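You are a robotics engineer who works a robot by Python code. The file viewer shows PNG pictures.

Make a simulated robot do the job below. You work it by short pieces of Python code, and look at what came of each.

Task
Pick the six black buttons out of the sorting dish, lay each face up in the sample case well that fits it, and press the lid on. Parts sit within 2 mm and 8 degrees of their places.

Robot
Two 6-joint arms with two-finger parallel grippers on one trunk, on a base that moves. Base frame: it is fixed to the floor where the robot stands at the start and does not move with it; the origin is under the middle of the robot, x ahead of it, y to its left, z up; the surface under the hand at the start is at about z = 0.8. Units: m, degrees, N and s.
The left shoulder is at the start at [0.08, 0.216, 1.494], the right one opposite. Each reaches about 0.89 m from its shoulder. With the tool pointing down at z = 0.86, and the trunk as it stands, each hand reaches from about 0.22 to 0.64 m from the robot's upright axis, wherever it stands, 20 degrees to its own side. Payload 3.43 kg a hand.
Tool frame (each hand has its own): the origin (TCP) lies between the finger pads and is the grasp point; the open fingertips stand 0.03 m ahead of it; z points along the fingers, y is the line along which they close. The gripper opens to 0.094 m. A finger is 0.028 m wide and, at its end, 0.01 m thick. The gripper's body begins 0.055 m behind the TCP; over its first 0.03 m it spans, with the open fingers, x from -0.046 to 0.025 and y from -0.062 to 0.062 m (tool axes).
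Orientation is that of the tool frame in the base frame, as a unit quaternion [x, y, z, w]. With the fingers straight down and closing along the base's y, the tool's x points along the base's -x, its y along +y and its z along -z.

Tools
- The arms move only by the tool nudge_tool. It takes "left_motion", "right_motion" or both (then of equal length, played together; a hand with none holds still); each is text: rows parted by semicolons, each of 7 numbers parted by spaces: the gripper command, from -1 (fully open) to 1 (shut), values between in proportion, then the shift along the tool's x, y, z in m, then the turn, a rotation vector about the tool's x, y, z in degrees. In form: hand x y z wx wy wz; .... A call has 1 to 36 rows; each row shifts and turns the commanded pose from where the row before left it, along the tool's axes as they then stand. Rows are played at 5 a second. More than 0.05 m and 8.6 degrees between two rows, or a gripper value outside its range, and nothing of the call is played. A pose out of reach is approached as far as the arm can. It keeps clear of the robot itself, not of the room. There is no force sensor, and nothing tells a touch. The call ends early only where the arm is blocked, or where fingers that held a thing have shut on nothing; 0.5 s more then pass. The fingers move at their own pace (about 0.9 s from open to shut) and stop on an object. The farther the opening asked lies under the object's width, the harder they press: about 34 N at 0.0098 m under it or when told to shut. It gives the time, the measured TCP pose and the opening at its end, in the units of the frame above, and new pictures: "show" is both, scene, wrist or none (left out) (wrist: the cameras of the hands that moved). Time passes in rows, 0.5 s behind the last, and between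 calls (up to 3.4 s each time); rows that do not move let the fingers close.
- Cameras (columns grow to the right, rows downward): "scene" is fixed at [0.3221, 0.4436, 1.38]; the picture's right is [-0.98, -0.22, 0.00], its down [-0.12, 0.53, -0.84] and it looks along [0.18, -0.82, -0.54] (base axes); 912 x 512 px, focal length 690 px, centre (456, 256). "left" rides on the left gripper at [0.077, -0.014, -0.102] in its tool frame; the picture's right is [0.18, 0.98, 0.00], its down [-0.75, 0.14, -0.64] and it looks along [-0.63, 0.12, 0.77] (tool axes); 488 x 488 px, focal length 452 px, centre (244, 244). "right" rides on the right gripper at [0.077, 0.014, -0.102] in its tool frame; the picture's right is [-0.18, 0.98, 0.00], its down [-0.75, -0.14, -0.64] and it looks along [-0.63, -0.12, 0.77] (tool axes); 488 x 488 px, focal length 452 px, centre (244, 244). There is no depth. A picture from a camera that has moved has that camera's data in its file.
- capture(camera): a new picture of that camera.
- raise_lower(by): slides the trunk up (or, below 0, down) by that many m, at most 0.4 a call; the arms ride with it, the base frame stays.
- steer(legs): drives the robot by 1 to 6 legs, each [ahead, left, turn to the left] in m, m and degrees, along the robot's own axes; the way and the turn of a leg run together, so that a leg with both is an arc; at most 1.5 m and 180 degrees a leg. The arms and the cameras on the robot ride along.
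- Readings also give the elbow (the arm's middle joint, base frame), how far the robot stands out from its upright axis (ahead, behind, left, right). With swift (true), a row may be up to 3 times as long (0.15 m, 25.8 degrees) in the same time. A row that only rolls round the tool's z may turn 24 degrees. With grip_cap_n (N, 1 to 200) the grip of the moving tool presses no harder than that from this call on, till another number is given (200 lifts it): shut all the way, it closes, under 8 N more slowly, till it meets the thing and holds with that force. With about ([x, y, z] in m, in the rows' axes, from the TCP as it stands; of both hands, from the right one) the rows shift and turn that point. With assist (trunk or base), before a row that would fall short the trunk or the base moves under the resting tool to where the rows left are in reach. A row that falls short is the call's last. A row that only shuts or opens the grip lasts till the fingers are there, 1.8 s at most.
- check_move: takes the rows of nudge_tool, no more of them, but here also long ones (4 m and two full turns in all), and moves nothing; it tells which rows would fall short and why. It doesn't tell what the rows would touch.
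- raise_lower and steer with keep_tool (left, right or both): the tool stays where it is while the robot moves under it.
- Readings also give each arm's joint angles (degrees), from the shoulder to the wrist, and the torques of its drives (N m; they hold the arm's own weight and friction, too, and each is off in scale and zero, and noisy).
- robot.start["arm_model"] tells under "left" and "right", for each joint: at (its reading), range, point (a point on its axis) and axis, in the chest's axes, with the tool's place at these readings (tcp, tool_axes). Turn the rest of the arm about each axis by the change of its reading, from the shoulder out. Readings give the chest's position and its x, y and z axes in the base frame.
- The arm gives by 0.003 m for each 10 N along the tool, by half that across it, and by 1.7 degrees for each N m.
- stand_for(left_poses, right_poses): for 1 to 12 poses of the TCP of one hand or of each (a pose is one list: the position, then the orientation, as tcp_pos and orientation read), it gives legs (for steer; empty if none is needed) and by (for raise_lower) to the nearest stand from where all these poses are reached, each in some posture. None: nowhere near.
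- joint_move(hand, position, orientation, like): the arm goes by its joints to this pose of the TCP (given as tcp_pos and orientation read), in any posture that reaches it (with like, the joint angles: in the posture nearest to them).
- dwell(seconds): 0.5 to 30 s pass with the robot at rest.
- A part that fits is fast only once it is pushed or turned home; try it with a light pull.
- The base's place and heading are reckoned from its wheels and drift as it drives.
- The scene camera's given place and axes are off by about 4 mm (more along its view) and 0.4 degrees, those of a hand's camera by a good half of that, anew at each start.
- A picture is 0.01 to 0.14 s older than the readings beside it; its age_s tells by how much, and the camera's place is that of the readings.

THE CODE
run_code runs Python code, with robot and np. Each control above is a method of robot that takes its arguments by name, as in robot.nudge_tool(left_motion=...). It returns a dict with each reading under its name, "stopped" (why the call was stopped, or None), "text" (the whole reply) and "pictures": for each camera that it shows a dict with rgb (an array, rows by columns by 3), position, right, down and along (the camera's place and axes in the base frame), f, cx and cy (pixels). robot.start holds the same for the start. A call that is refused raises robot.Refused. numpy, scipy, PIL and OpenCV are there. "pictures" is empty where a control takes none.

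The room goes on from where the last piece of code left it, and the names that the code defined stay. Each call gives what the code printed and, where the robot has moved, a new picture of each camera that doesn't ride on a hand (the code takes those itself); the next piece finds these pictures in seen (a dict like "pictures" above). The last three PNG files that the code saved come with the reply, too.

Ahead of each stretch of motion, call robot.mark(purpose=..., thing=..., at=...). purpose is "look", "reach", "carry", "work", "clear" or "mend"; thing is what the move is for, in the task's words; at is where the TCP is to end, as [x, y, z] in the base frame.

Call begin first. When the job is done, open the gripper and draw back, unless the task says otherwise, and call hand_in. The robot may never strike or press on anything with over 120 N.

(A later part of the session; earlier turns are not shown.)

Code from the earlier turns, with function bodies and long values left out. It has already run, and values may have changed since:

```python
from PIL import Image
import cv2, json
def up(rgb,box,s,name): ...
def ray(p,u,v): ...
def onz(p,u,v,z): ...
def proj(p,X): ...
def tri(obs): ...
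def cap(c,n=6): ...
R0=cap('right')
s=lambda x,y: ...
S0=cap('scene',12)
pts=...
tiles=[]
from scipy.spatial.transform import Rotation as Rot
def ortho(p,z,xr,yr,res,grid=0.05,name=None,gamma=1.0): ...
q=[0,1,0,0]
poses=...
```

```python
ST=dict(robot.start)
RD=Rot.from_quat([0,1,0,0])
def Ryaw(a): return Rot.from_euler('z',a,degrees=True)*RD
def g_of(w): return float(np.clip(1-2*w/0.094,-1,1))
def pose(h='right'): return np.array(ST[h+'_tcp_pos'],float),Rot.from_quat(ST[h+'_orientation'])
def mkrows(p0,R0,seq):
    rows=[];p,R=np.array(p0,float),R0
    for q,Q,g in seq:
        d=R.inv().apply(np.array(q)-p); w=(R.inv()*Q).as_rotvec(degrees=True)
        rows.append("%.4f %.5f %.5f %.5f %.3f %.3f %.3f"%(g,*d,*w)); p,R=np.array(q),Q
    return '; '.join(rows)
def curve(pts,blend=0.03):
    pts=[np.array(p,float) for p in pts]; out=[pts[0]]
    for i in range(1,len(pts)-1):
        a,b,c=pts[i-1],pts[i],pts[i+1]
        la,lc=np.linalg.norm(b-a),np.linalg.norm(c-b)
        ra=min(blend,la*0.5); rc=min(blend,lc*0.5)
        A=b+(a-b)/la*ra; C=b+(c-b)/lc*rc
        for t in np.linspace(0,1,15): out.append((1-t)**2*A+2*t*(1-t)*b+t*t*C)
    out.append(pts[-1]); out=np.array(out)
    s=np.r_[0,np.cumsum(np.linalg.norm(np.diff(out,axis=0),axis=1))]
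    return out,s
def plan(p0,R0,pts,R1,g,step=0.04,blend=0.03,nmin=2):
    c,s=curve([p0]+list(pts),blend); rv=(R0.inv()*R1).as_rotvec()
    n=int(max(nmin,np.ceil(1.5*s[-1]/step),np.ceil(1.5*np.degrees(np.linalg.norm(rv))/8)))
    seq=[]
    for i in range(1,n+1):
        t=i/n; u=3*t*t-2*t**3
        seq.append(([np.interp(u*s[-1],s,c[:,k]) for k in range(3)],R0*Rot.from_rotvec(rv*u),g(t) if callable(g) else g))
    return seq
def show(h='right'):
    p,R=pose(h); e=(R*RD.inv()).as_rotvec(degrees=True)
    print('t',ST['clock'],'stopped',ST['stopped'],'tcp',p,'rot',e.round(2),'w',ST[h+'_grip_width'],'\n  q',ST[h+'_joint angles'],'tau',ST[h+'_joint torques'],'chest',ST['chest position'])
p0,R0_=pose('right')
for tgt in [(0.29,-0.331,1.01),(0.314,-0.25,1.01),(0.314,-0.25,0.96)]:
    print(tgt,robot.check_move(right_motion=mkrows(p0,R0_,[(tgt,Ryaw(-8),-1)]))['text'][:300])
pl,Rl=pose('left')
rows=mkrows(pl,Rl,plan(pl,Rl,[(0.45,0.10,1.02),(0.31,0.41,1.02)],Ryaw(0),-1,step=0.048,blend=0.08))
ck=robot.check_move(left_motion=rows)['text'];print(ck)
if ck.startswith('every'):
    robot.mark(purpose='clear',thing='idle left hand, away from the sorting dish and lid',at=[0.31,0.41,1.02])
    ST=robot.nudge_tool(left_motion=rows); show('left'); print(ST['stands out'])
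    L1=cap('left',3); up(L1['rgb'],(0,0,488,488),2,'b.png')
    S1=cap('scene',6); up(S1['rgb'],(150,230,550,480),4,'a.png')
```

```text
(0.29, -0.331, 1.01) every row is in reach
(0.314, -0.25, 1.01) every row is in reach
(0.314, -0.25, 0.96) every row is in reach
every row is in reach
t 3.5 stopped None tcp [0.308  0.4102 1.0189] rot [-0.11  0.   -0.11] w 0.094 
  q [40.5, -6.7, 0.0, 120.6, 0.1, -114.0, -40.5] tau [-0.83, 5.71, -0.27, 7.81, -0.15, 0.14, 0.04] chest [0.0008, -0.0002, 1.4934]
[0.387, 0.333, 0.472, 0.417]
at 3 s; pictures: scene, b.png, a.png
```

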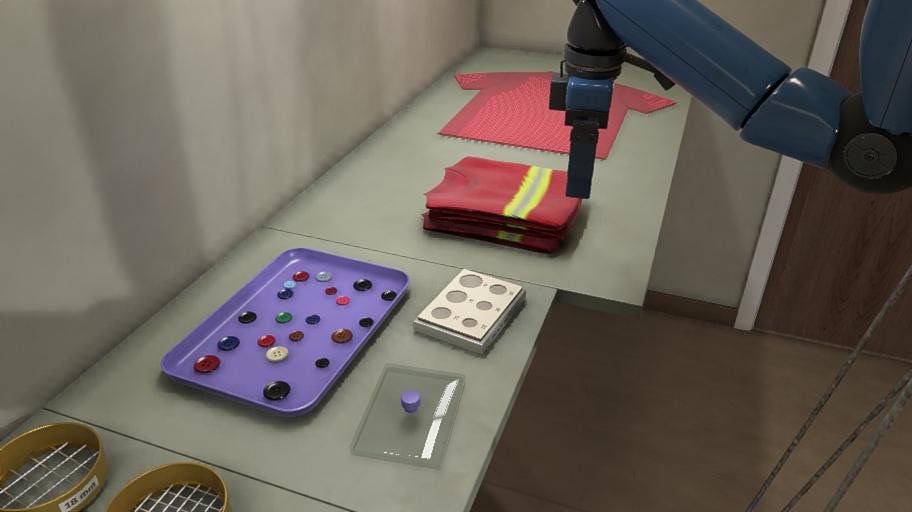

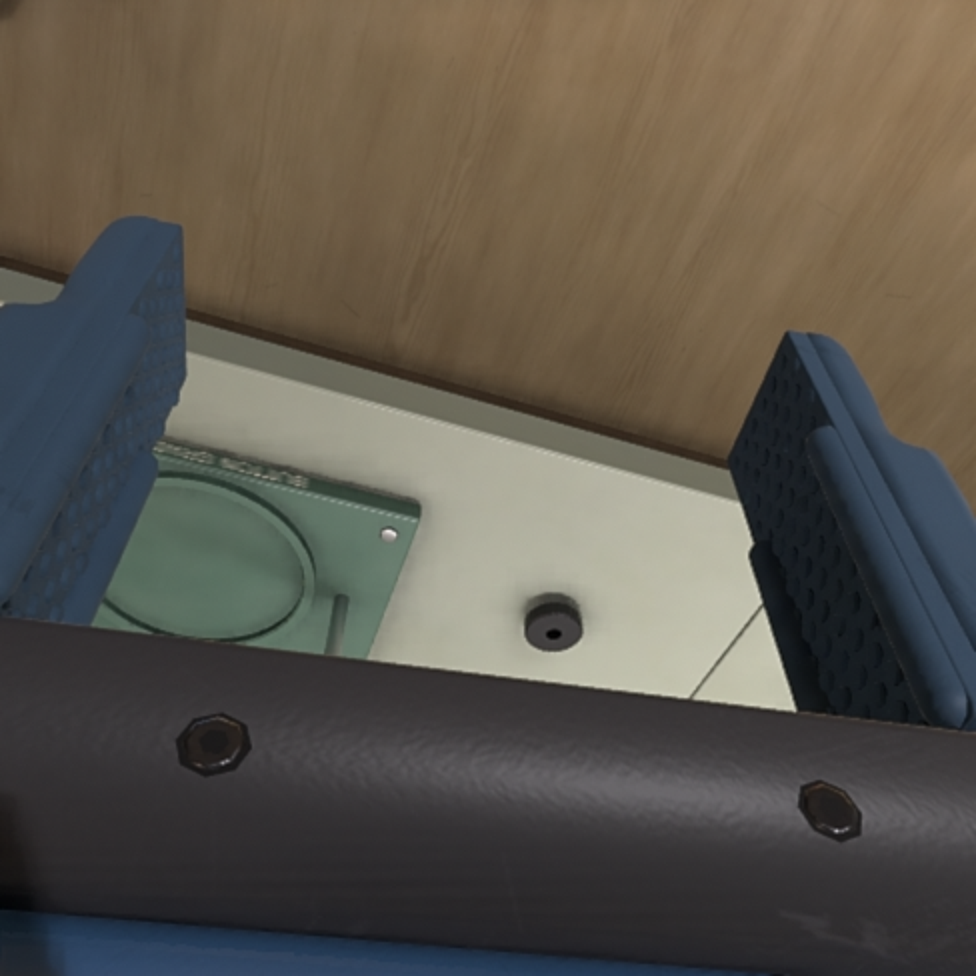

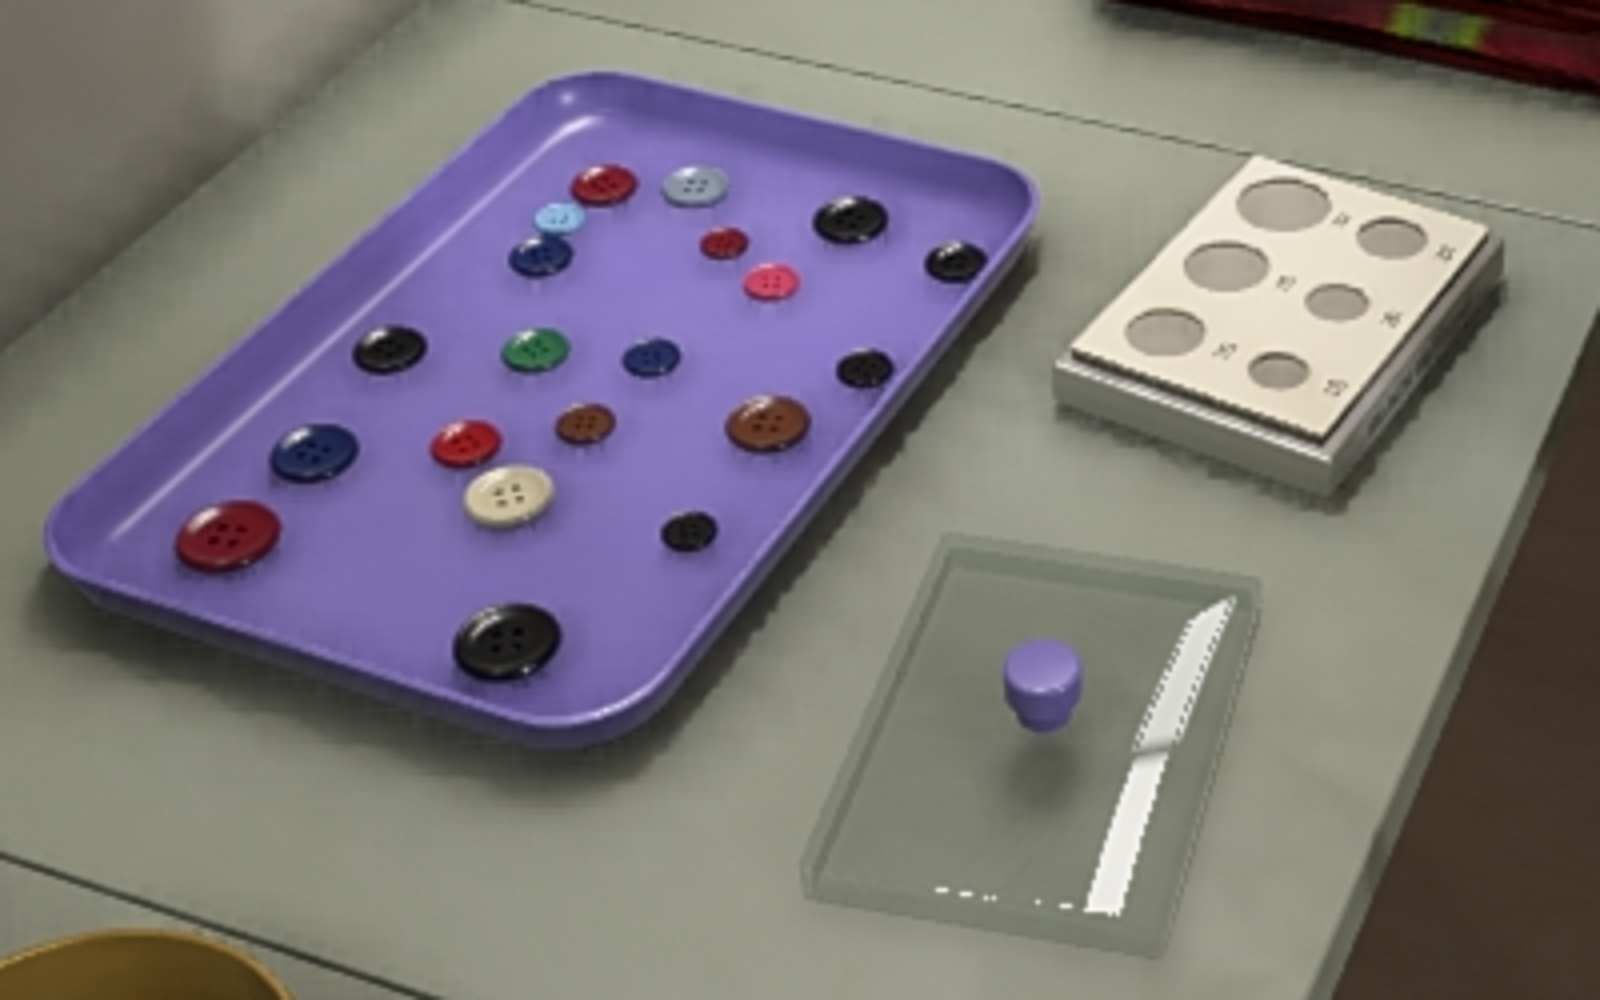

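```python
print('post',onz(L1,171,299,0.82),onz(L1,171,299,0.83),'plate corner',onz(L1,210,259,0.82),'nut',onz(L1,277,312,0.81),'edge',onz(L1,250,220,0.8))
print('vests',onz(S1,555,253,0.8),onz(S1,424,232,0.8),'counter',onz(S1,643,306,0.77),onz(S1,646,287,0.8))
```

```text
post [0.56114623 0.3865619  0.82      ] [0.55021446 0.38689207 0.83      ] plate corner [0.50270427 0.41644305 0.82      ] nut [0.57125094 0.49469746 0.81      ] edge [0.46811128 0.44620202 0.8       ]
vests [ 0.36662986 -0.47780369  0.8       ] [ 0.58284419 -0.49579449  0.8       ] counter [ 0.22871058 -0.40822481  0.77      ] [ 0.22871428 -0.41422486  0.8       ]
at 3 s; pictures: none, as the robot has not moved
```

```python
V=[]  # right-hand views
def view(n=8,tag=''):
    p=cap('right',n); r=robot.capture(camera='right')
    p['tcp']=np.array(ST['right_tcp_pos']);p['quat']=np.array(ST['right_orientation']);p['w']=ST['right_grip_width'];p['tag']=tag
    V.append(p); return p
robot.mark(purpose='reach',thing='black buttons in the sorting dish',at=[0.474,-0.356,0.912])
ST=robot.steer(legs=[[0.14,0,0]]); print(ST['text'])
v=view(tag='after steer'); up(v['rgb'],(0,0,488,488),2,'a.png')
if not ST['stopped']:
    ST=robot.raise_lower(by=-0.11); print(ST['text'])
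    v=view(tag='after lower'); up(v['rgb'],(0,0,488,488),2,'b.png')
print(robot.capture(camera='right')['text'])
```

```text
clock: 5.4
left_tcp_pos: [0.4485, 0.409, 1.0204]
left_orientation: [0.001, 1.0, 0.0, 0.001]
left_grip_width: 0.094
left_joint angles: [40.4, -6.7, 0.0, 120.6, 0.0, -113.9, -40.4]
left_joint torques: [-0.08, 5.19, 0.12, 8.09, 0.11, 0.23, -0.04]
left_elbow: [0.2179, 0.2107, 1.1311]
right_tcp_pos: [0.4744, -0.356, 1.0219]
right_orientation: [0.0, 1.0, 0.0, 0.001]
right_grip_width: 0.0941
right_joint angles: [28.8, -8.2, 0.0, 122.5, 0.0, -114.3, -28.8]
right_joint torques: [0.32, 5.01, 0.26, 7.25, 0.07, 0.14, -0.06]
right_elbow: [0.2071, -0.2089, 1.1286]
trunk travel left (down, up): [-0.825, 0.015]
robot x, y, heading: [0.1405, 0.0009, 0.1]
stands out: [0.385, 0.36, 0.472, 0.417]
chest position: [0.1398, -0.0006, 1.4934]
chest axes: [[1.0, 0.0002, 0.002], [-0.0002, 1.0, 0.0], [-0.002, 0.0, 1.0]]
clock: 7.3
left_tcp_pos: [0.4505, 0.4089, 0.9099]
left_orientation: [0.001, 1.0, 0.0, 0.0]
left_grip_width: 0.094
left_joint angles: [40.4, -6.7, 0.0, 120.7, 0.0, -114.0, -40.4]
left_joint torques: [-0.12, 5.08, 0.02, 7.94, -0.1, 0.15, 0.0]
left_elbow: [0.217, 0.2112, 1.0202]
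right_tcp_pos: [0.4759, -0.3555, 0.9111]
right_orientation: [0.0, 1.0, 0.0, 0.0]
right_grip_width: 0.0941
right_joint angles: [28.8, -8.1, 0.0, 122.5, 0.0, -114.4, -28.8]
right_joint torques: [0.47, 4.82, 0.28, 6.42, 0.05, 0.11, -0.07]
right_elbow: [0.2094, -0.2103, 1.0176]
trunk travel left (down, up): [-0.715, 0.125]
robot x, y, heading: [0.1408, 0.0009, 0.1]
stands out: [0.387, 0.359, 0.472, 0.417]
chest position: [0.1424, -0.0, 1.3836]
chest axes: [[1.0, 0.0002, 0.0], [-0.0002, 1.0, 0.0], [0.0, 0.0, 1.0]]
taken
at 7 s; pictures: scene, a.png, b.png
```

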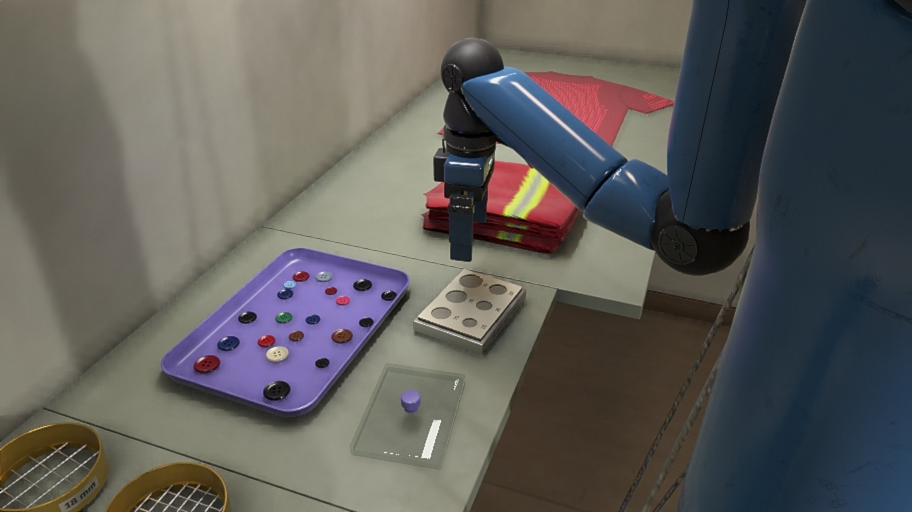

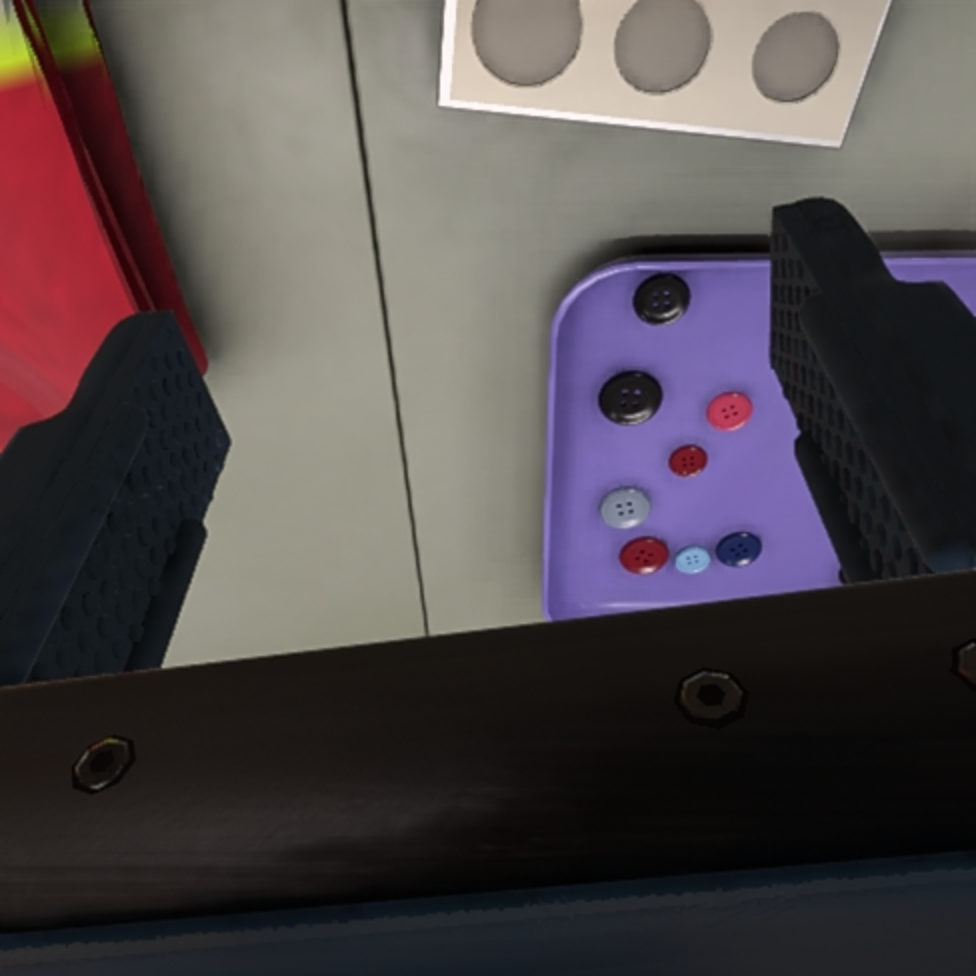

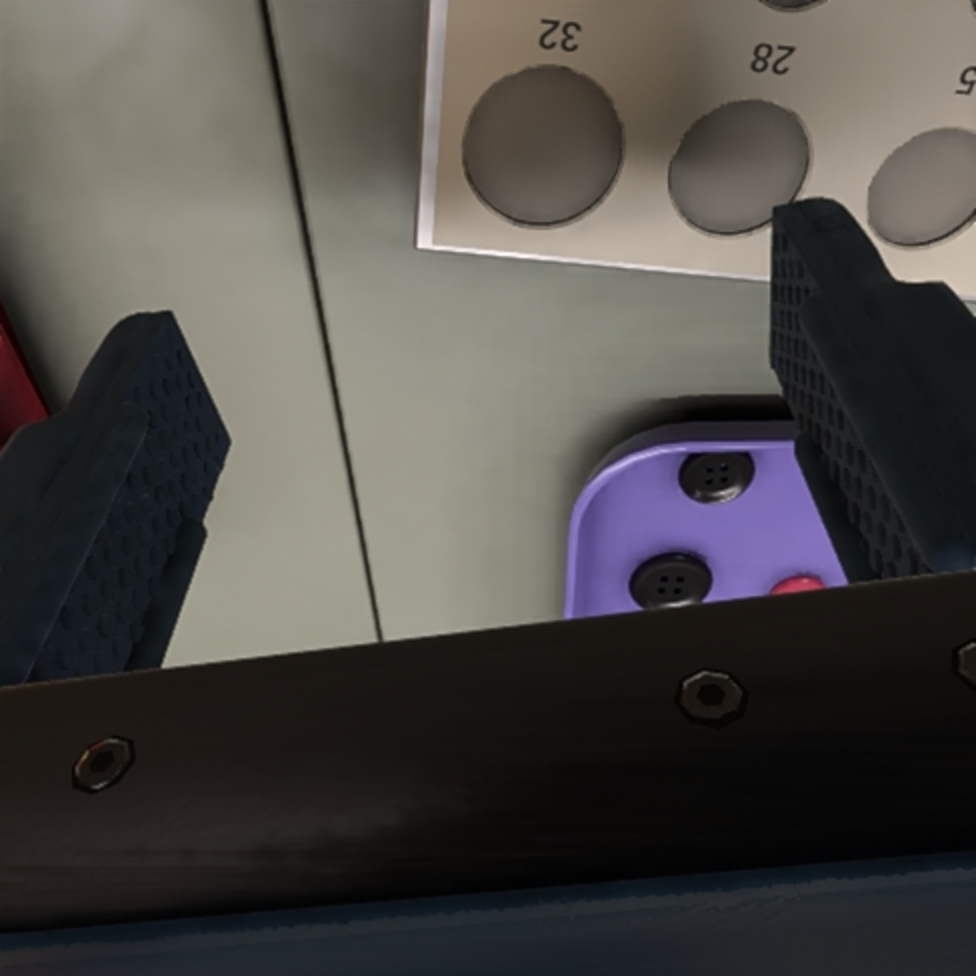

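```python
from scipy.optimize import least_squares
from scipy.ndimage import map_coordinates
def camR(p): return np.stack([p['right'],p['down'],p['along']],1)
R0['tcp']=np.array(robot.start['right_tcp_pos']);R0['quat']=np.array(robot.start['right_orientation'])
for v in [R0]+V:
    Rt=Rot.from_quat(v['quat'])
    print(v['position'],v['tcp'],Rt.inv().apply(v['position']-v['tcp']).round(4)); print((Rt.inv().as_matrix()@camR(v)).T.round(4))
for i in range(3):
    r=robot.capture(camera='right'); print(r['pictures']['right']['position'],r['pictures']['right']['along'],r.keys())
def samp(p,X,ch=None):
    uv=proj(p,X)-0.5
    im=p['rgb'].astype(float)
    return np.stack([map_coordinates(im[...,k],[uv[...,1],uv[...,0]],order=1,mode='constant',cval=np.nan) for k in range(3)],-1)
def edge_circle(p,c,r,z,sign=1,band=0.003,wts=(0,0,1),N=90,minstep=12,it=3):
    # returns fitted centre/radius on plane z and pixel edge points (dark inside, light outside)
    c=np.array(c[:2],float)
    for k in range(it):
        th=np.linspace(0,2*np.pi,N,endpoint=False); rr=np.linspace(r-band,r+band,81)
        X=np.stack([c[0]+np.cos(th)[:,None]*rr,c[1]+np.sin(th)[:,None]*rr,np.full((N,81),z)],-1)
        I=samp(p,X)@np.array(wts,float)
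        from scipy.ndimage import gaussian_filter1d
        pxs=np.linalg.norm(np.r_[c,z]-p['position'])/p['f']; sg=max(1,0.6*pxs/(rr[1]-rr[0]))
        G=sign*gaussian_filter1d(I,sg,axis=1,order=1,mode='nearest')
        ok=~np.isnan(G).any(1); G=np.nan_to_num(G)
        j=G.argmax(1); st=G.max(1)*sg*4
        ok&=(st>minstep)&(j>2)&(j<78)
        E=X[np.arange(N),j][ok]
        f=lambda a:(np.linalg.norm(E[:,:2]-a[:2],axis=1)-a[2])*1000
        a=least_squares(f,[*c,r],loss='cauchy',f_scale=0.25,x_scale=0.001).x
        c,r=a[:2],a[2]; band=max(0.0015,band*0.65,2.5*pxs)
    good=np.abs(f(a))<max(0.4,pxs*600)
    return c,r,proj(p,E[good])
for nm,c,r,z,vs,w in [('w32',(0.4715,-0.343),0.017,0.82,[R0,V[0],V[1]],(1,0,0)),('w28',(0.4834,-0.302),0.015,0.82,[R0,V[0],V[1]],(1,0,0)),('w25',(0.495,-0.261),0.0135,0.82,[V[0],V[1]],(1,0,0)),('w23',(0.4305,-0.331),0.0125,0.82,[R0],(1,0,0)),('w20',(0.4425,-0.290),0.011,0.82,[R0],(1,0,0)),('F',(0.628,-0.324),0.014,0.805,[V[0]],(0,0,1)),('E',(0.583,-0.308),0.0115,0.805,[V[0],V[1]],(0,0,1))]:
    obs=[]
    for v in vs+[S1]:
        cc,rr,uv=edge_circle(v,c,r,z,wts=w,band=0.006,it=4); print(nm,cc.round(4),round(rr*2000,2),len(uv))
        obs.append((v,*proj(v,[*cc,z])))
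    if len(obs)>2: print('  tri',tri(obs[:-1]))
```

```text
[ 0.257  -0.3402  1.1248] [ 0.3339 -0.3559  1.022 ] [ 0.0769  0.0157 -0.1028]
[[-0.1845  0.9828  0.0021]
 [-0.754  -0.1402 -0.6418]
 [-0.6305 -0.12    0.7669]]
[ 0.3984 -0.3412  1.1244] [ 0.4744 -0.356   1.0219] [ 0.0758  0.0148 -0.1027]
[[-0.1836  0.983  -0.    ]
 [-0.7527 -0.1406 -0.6432]
 [-0.6323 -0.1181  0.7657]]
[ 0.3999 -0.3405  1.0138] [ 0.4759 -0.3555  0.9111] [ 0.076   0.015  -0.1027]
[[-0.1847  0.9828  0.0014]
 [-0.7534 -0.1407 -0.6423]
 [-0.6311 -0.1196  0.7665]]
[ 0.3999 -0.3405  1.0138] [ 0.6311 -0.1196 -0.7665] dict_keys(['stopped', 'text', 'taken', 'pictures'])
[ 0.3999 -0.3405  1.0138] [ 0.6311 -0.1196 -0.7665] dict_keys(['stopped', 'text', 'taken', 'pictures'])
[ 0.3999 -0.3405  1.0138] [ 0.6311 -0.1196 -0.7665] dict_keys(['stopped', 'text', 'taken', 'pictures'])
w32 [ 0.4687 -0.3423] 33.92 88
w32 [ 0.471  -0.3424] 34.31 57
w32 [ 0.4694 -0.342 ] 34.16 79
w32 [ 0.4744 -0.3459] 33.67 90
  tri (array([ 0.47166644, -0.34227643,  0.81547156]), [array([ 0.1, -0.2]), array([ 0.1, -0.8]), array([-0.3,  1.5])])
w28 [ 0.4807 -0.3015] 29.9 90
w28 [ 0.4831 -0.3016] 30.04 68
w28 [ 0.4816 -0.3011] 29.76 80
w28 [ 0.4863 -0.3054] 29.65 90
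  tri (array([ 0.48394903, -0.30071999,  0.81551732]), [array([ 0.2, -0.1]), array([ 0.5, -0.8]), array([-1.2,  1.3])])
w25 [ 0.495  -0.2609] 26.89 90
w25 [ 0.4936 -0.2601] 26.64 58
w25 [ 0.4981 -0.2648] 26.69 90
  tri (array([ 0.49521159, -0.25968267,  0.81767429]), [array([ 0.9, -1. ]), array([-1.5,  1.4])])
w23 [ 0.428  -0.3304] 25.04 90
w23 [ 0.4336 -0.3339] 24.87 89
w20 [ 0.4399 -0.2895] 21.75 89
w20 [ 0.4454 -0.2933] 21.62 90
F [ 0.6251 -0.3217] 27.47 73
F [ 0.629 -0.323] 27.4 63
E [ 0.5805 -0.3057] 22.4 69
E [ 0.5792 -0.3054] 22.53 53
E [ 0.5846 -0.307 ] 22.41 64
  tri (array([ 0.58281181, -0.30496592,  0.80086149]), [array([ 0.4, -0.1]), array([-0.5,  0.1])])
at 7 s; pictures: none, as the robot has not moved
```

```python
ortho(V[0],0.801,(0.55,0.70),(-0.38,-0.24),0.00015,grid=0.02,name='a.png',gamma=0.7)
CN=dict(position=np.array([0.077,0.014,-0.102]),right=np.array([-0.1843,0.9829,0.0]),down=np.array([-0.7534,-0.1413,-0.6422]),along=np.array([-0.6312,-0.1184,0.7665]),f=452.4,cx=244.,cy=244.)
for sy in (-1,1):
    for sx in (-1,1): print(sx,sy,proj(CN,[sx*0.014,sy*0.047,0.03]))
def zoom(rgb,box,s,gamma=1.0,tick=10):
    x0,y0,x1,y1=box
    t=(255*(rgb[y0:y1,x0:x1]/255.)**gamma).astype(np.uint8)
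    t=cv2.resize(t,None,fx=s,fy=s,interpolation=cv2.INTER_CUBIC)
    if tick:
        for x in range(-(-x0//tick)*tick,x1,tick): cv2.line(t,((x-x0)*s,0),((x-x0)*s,8),(255,255,0),1); cv2.putText(t,str(x),((x-x0)*s+2,20),0,0.4,(255,255,0),1)
        for y in range(-(-y0//tick)*tick,y1,tick): cv2.line(t,(0,(y-y0)*s),(8,(y-y0)*s),(255,255,0),1); cv2.putText(t,str(y),(10,(y-y0)*s+4),0,0.4,(255,255,0),1)
    return t
Image.fromarray(np.hstack([zoom(V[1]['rgb'],(30,140,130,270),8,0.5),zoom(V[0]['rgb'],(365,85,465,215),8,0.5)])).save('b.png')
S2=cap('scene',4)
Image.fromarray(zoom(S2['rgb'],(425,175,505,275),10,0.6)).save('c.png')
p,R=pose()
for sy in (-1,1):
    for sx in (-1,1): print(sx,sy,proj(S2,p+R.apply([sx*0.014,sy*0.047,0.03])),proj(S2,p+R.apply([sx*0.014,sy*0.057,0.03])))
```

```text
-1 -1 [126.19239892 223.2903198 ]
1 -1 [ 96.38360758 156.40936814]
-1 1 [387.89016095 182.96094396]
1 1 [389.4115975  105.44687952]
-1 -1 [468.62368789 223.13138545] [470.00023016 219.76469712]
1 -1 [487.74431958 225.23646279] [488.97058504 221.83537956]
-1 1 [454.48054135 257.72208972] [452.83472918 261.74734689]
1 1 [475.13922809 260.19705395] [473.67169192 264.26730858]
at 7 s; pictures: a.png, b.png, c.png
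```

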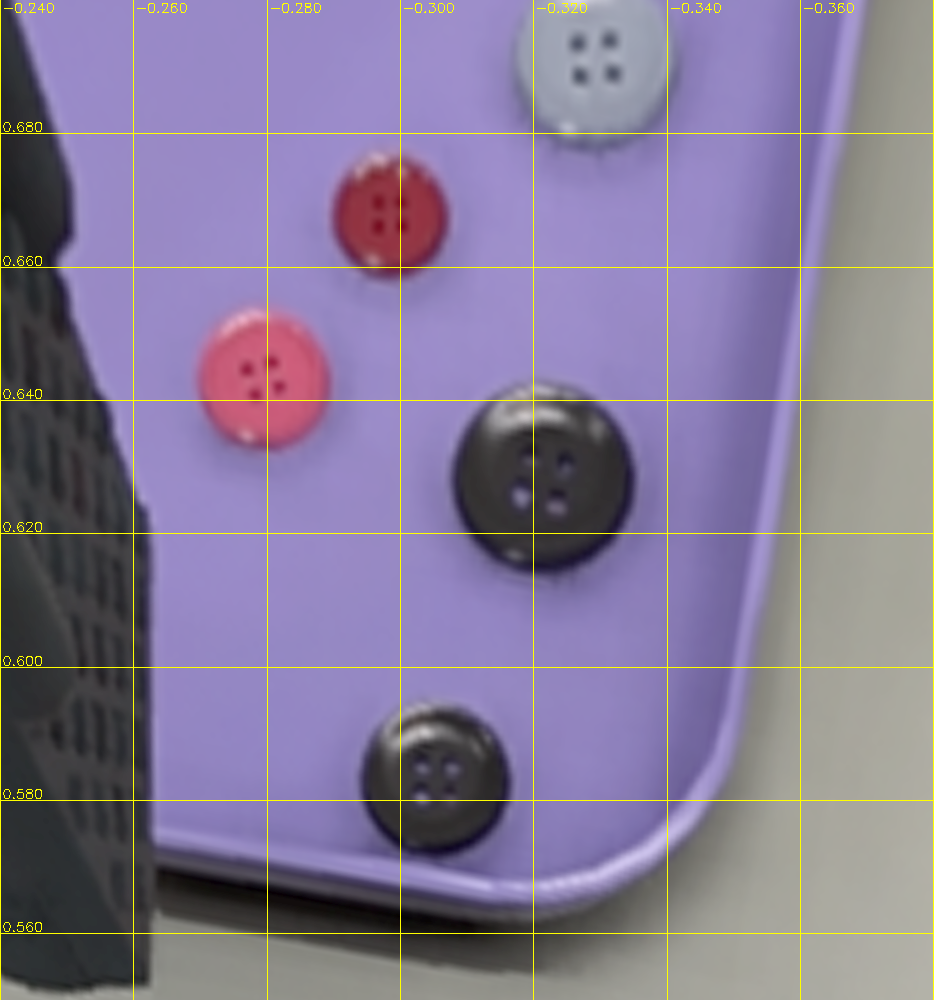

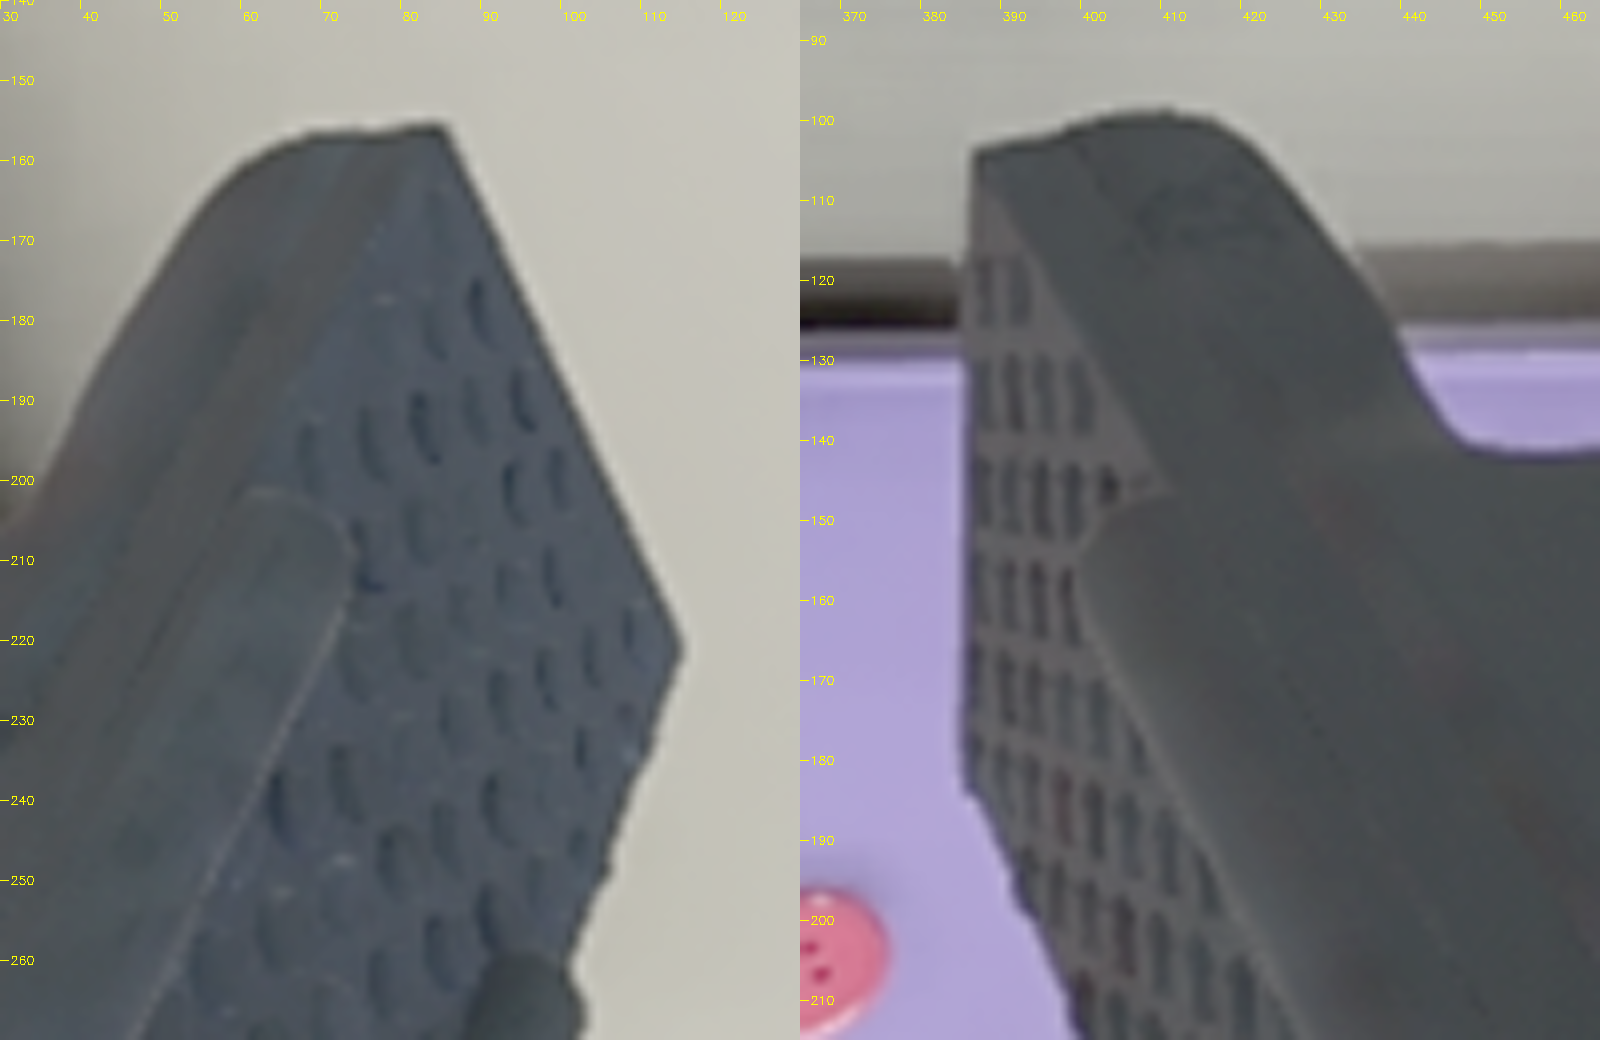

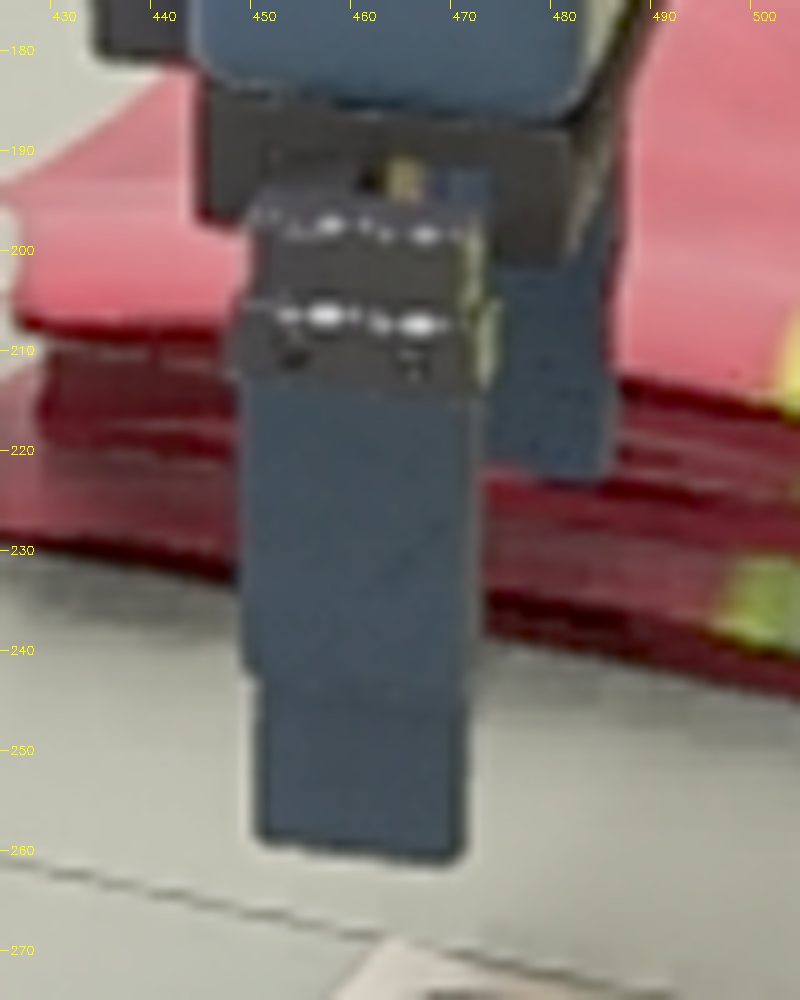

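```python
CMD=list(pose())   # my record of the commanded pose
LOG=[]
def go(pts,yaw,w,step=0.04,blend=0.03,nmin=2,tail=0,**kw):
    global ST
    R1=Ryaw(yaw) if not isinstance(yaw,Rot) else yaw
    g=w if callable(w) else g_of(w)
    seq=plan(CMD[0],CMD[1],pts,R1,g,step,blend,nmin); seq+= [seq[-1]]*tail
    rows=mkrows(CMD[0],CMD[1],seq)
    ck=robot.check_move(right_motion=rows)['text']
    if not ck.startswith('every'): raise Exception(ck)
    ST=robot.nudge_tool(right_motion=rows,**kw)
    CMD[0],CMD[1]=np.array(seq[-1][0]),R1
    LOG.append((CMD[0].copy(),R1,ST))
    show(); print('  rows',len(seq),'meas-cmd mm',((pose()[0]-CMD[0])*1000).round(1))
def view(n=8,tag=''):
    p=cap('right',n)
    p['tcp']=np.array(ST['right_tcp_pos']);p['quat']=np.array(ST['right_orientation']);p['w']=ST['right_grip_width'];p['tag']=tag
    p['cmd']=(CMD[0].copy(),CMD[1]); p['q']=ST['right_joint angles']; p['chest']=ST['chest position']
    V.append(p); print('view',len(V)-1,tag); return p
robot.mark(purpose='reach',thing='23 mm black button',at=[0.587,-0.305,0.829])
go([(0.587,-0.305,0.866)],-2,0.034)
v=view(tag='above E'); Image.fromarray(zoom(v['rgb'],(0,0,488,360),3,0.7,20)).save('a.png')
```

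```text
t 8.8 stopped None tcp [ 0.588  -0.3048  0.866 ] rot [-0.11  0.   -1.83] w 0.0336 
  q [13.6, 3.5, 0.0, 101.7, -0.2, -105.1, -11.9] tau [0.91, 8.25, 0.17, 7.61, 0.12, 0.1, -0.14] chest [0.1426, -0.0, 1.3836]
  rows 5 meas-cmd mm [1.  0.2 0. ]
view 2 above E
at 9 s; pictures: scene, a.png
```

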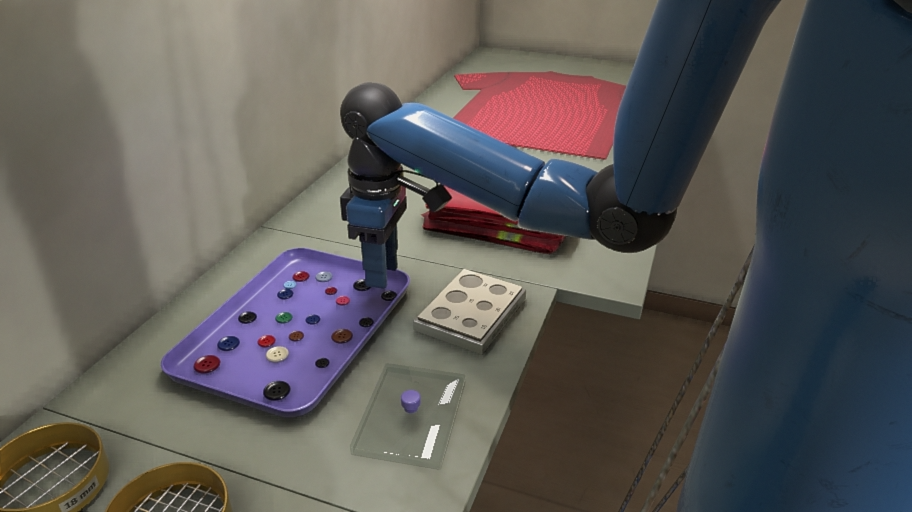

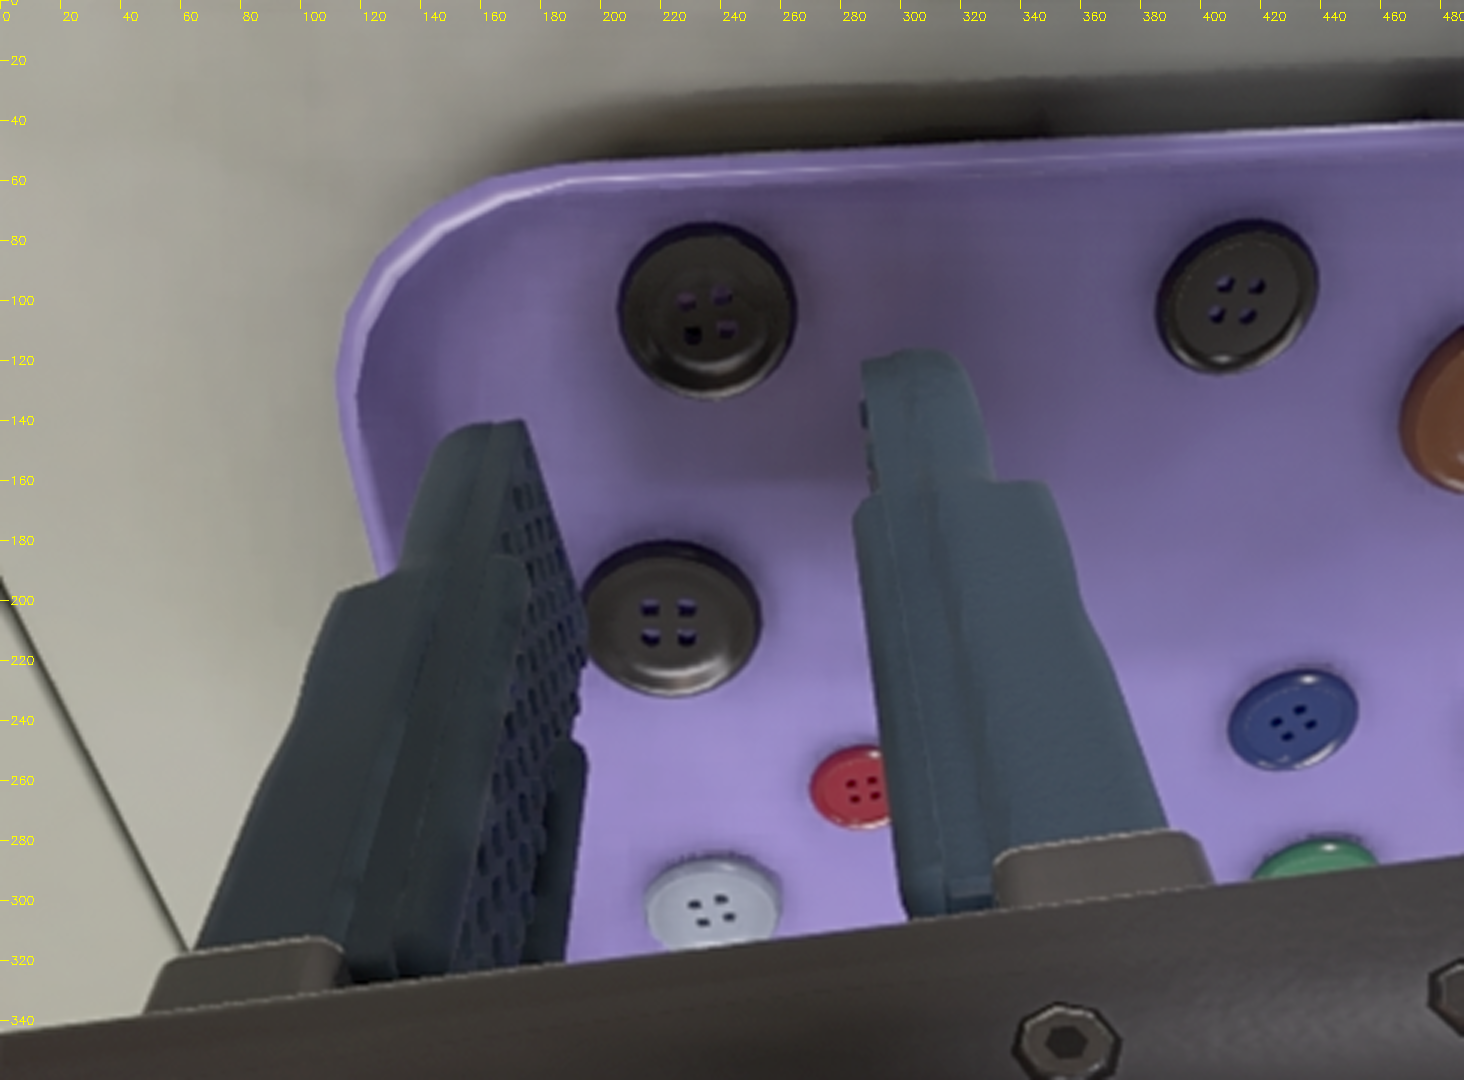

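```python
v=V[2]; v['rgb']=cap('right',24)['rgb']
Image.fromarray(np.hstack([zoom(v['rgb'],(140,125,220,255),9,0.5),zoom(v['rgb'],(265,100,345,230),9,0.5)])).save('a.png')
Image.fromarray(np.vstack([np.hstack([zoom(v['rgb'],(195,65,275,140),8,0.5),zoom(v['rgb'],(372,62,452,137),8,0.5)]),np.hstack([zoom(v['rgb'],(185,168,265,243),8,0.5),zoom(v['rgb'],(390,203,470,278),8,0.5)])])).save('b.png')
for sy in (-1,1):
    for sx in (-1,1): print(sx,sy,proj(CN,[sx*0.014,sy*0.0168,0.03]))
```

```text
-1 -1 [206.35568666 210.93662088]
1 -1 [185.60827082 140.89170074]
-1 1 [299.80034282 196.53617424]
1 1 [290.21103854 122.69952272]
at 9 s; pictures: a.png, b.png
```

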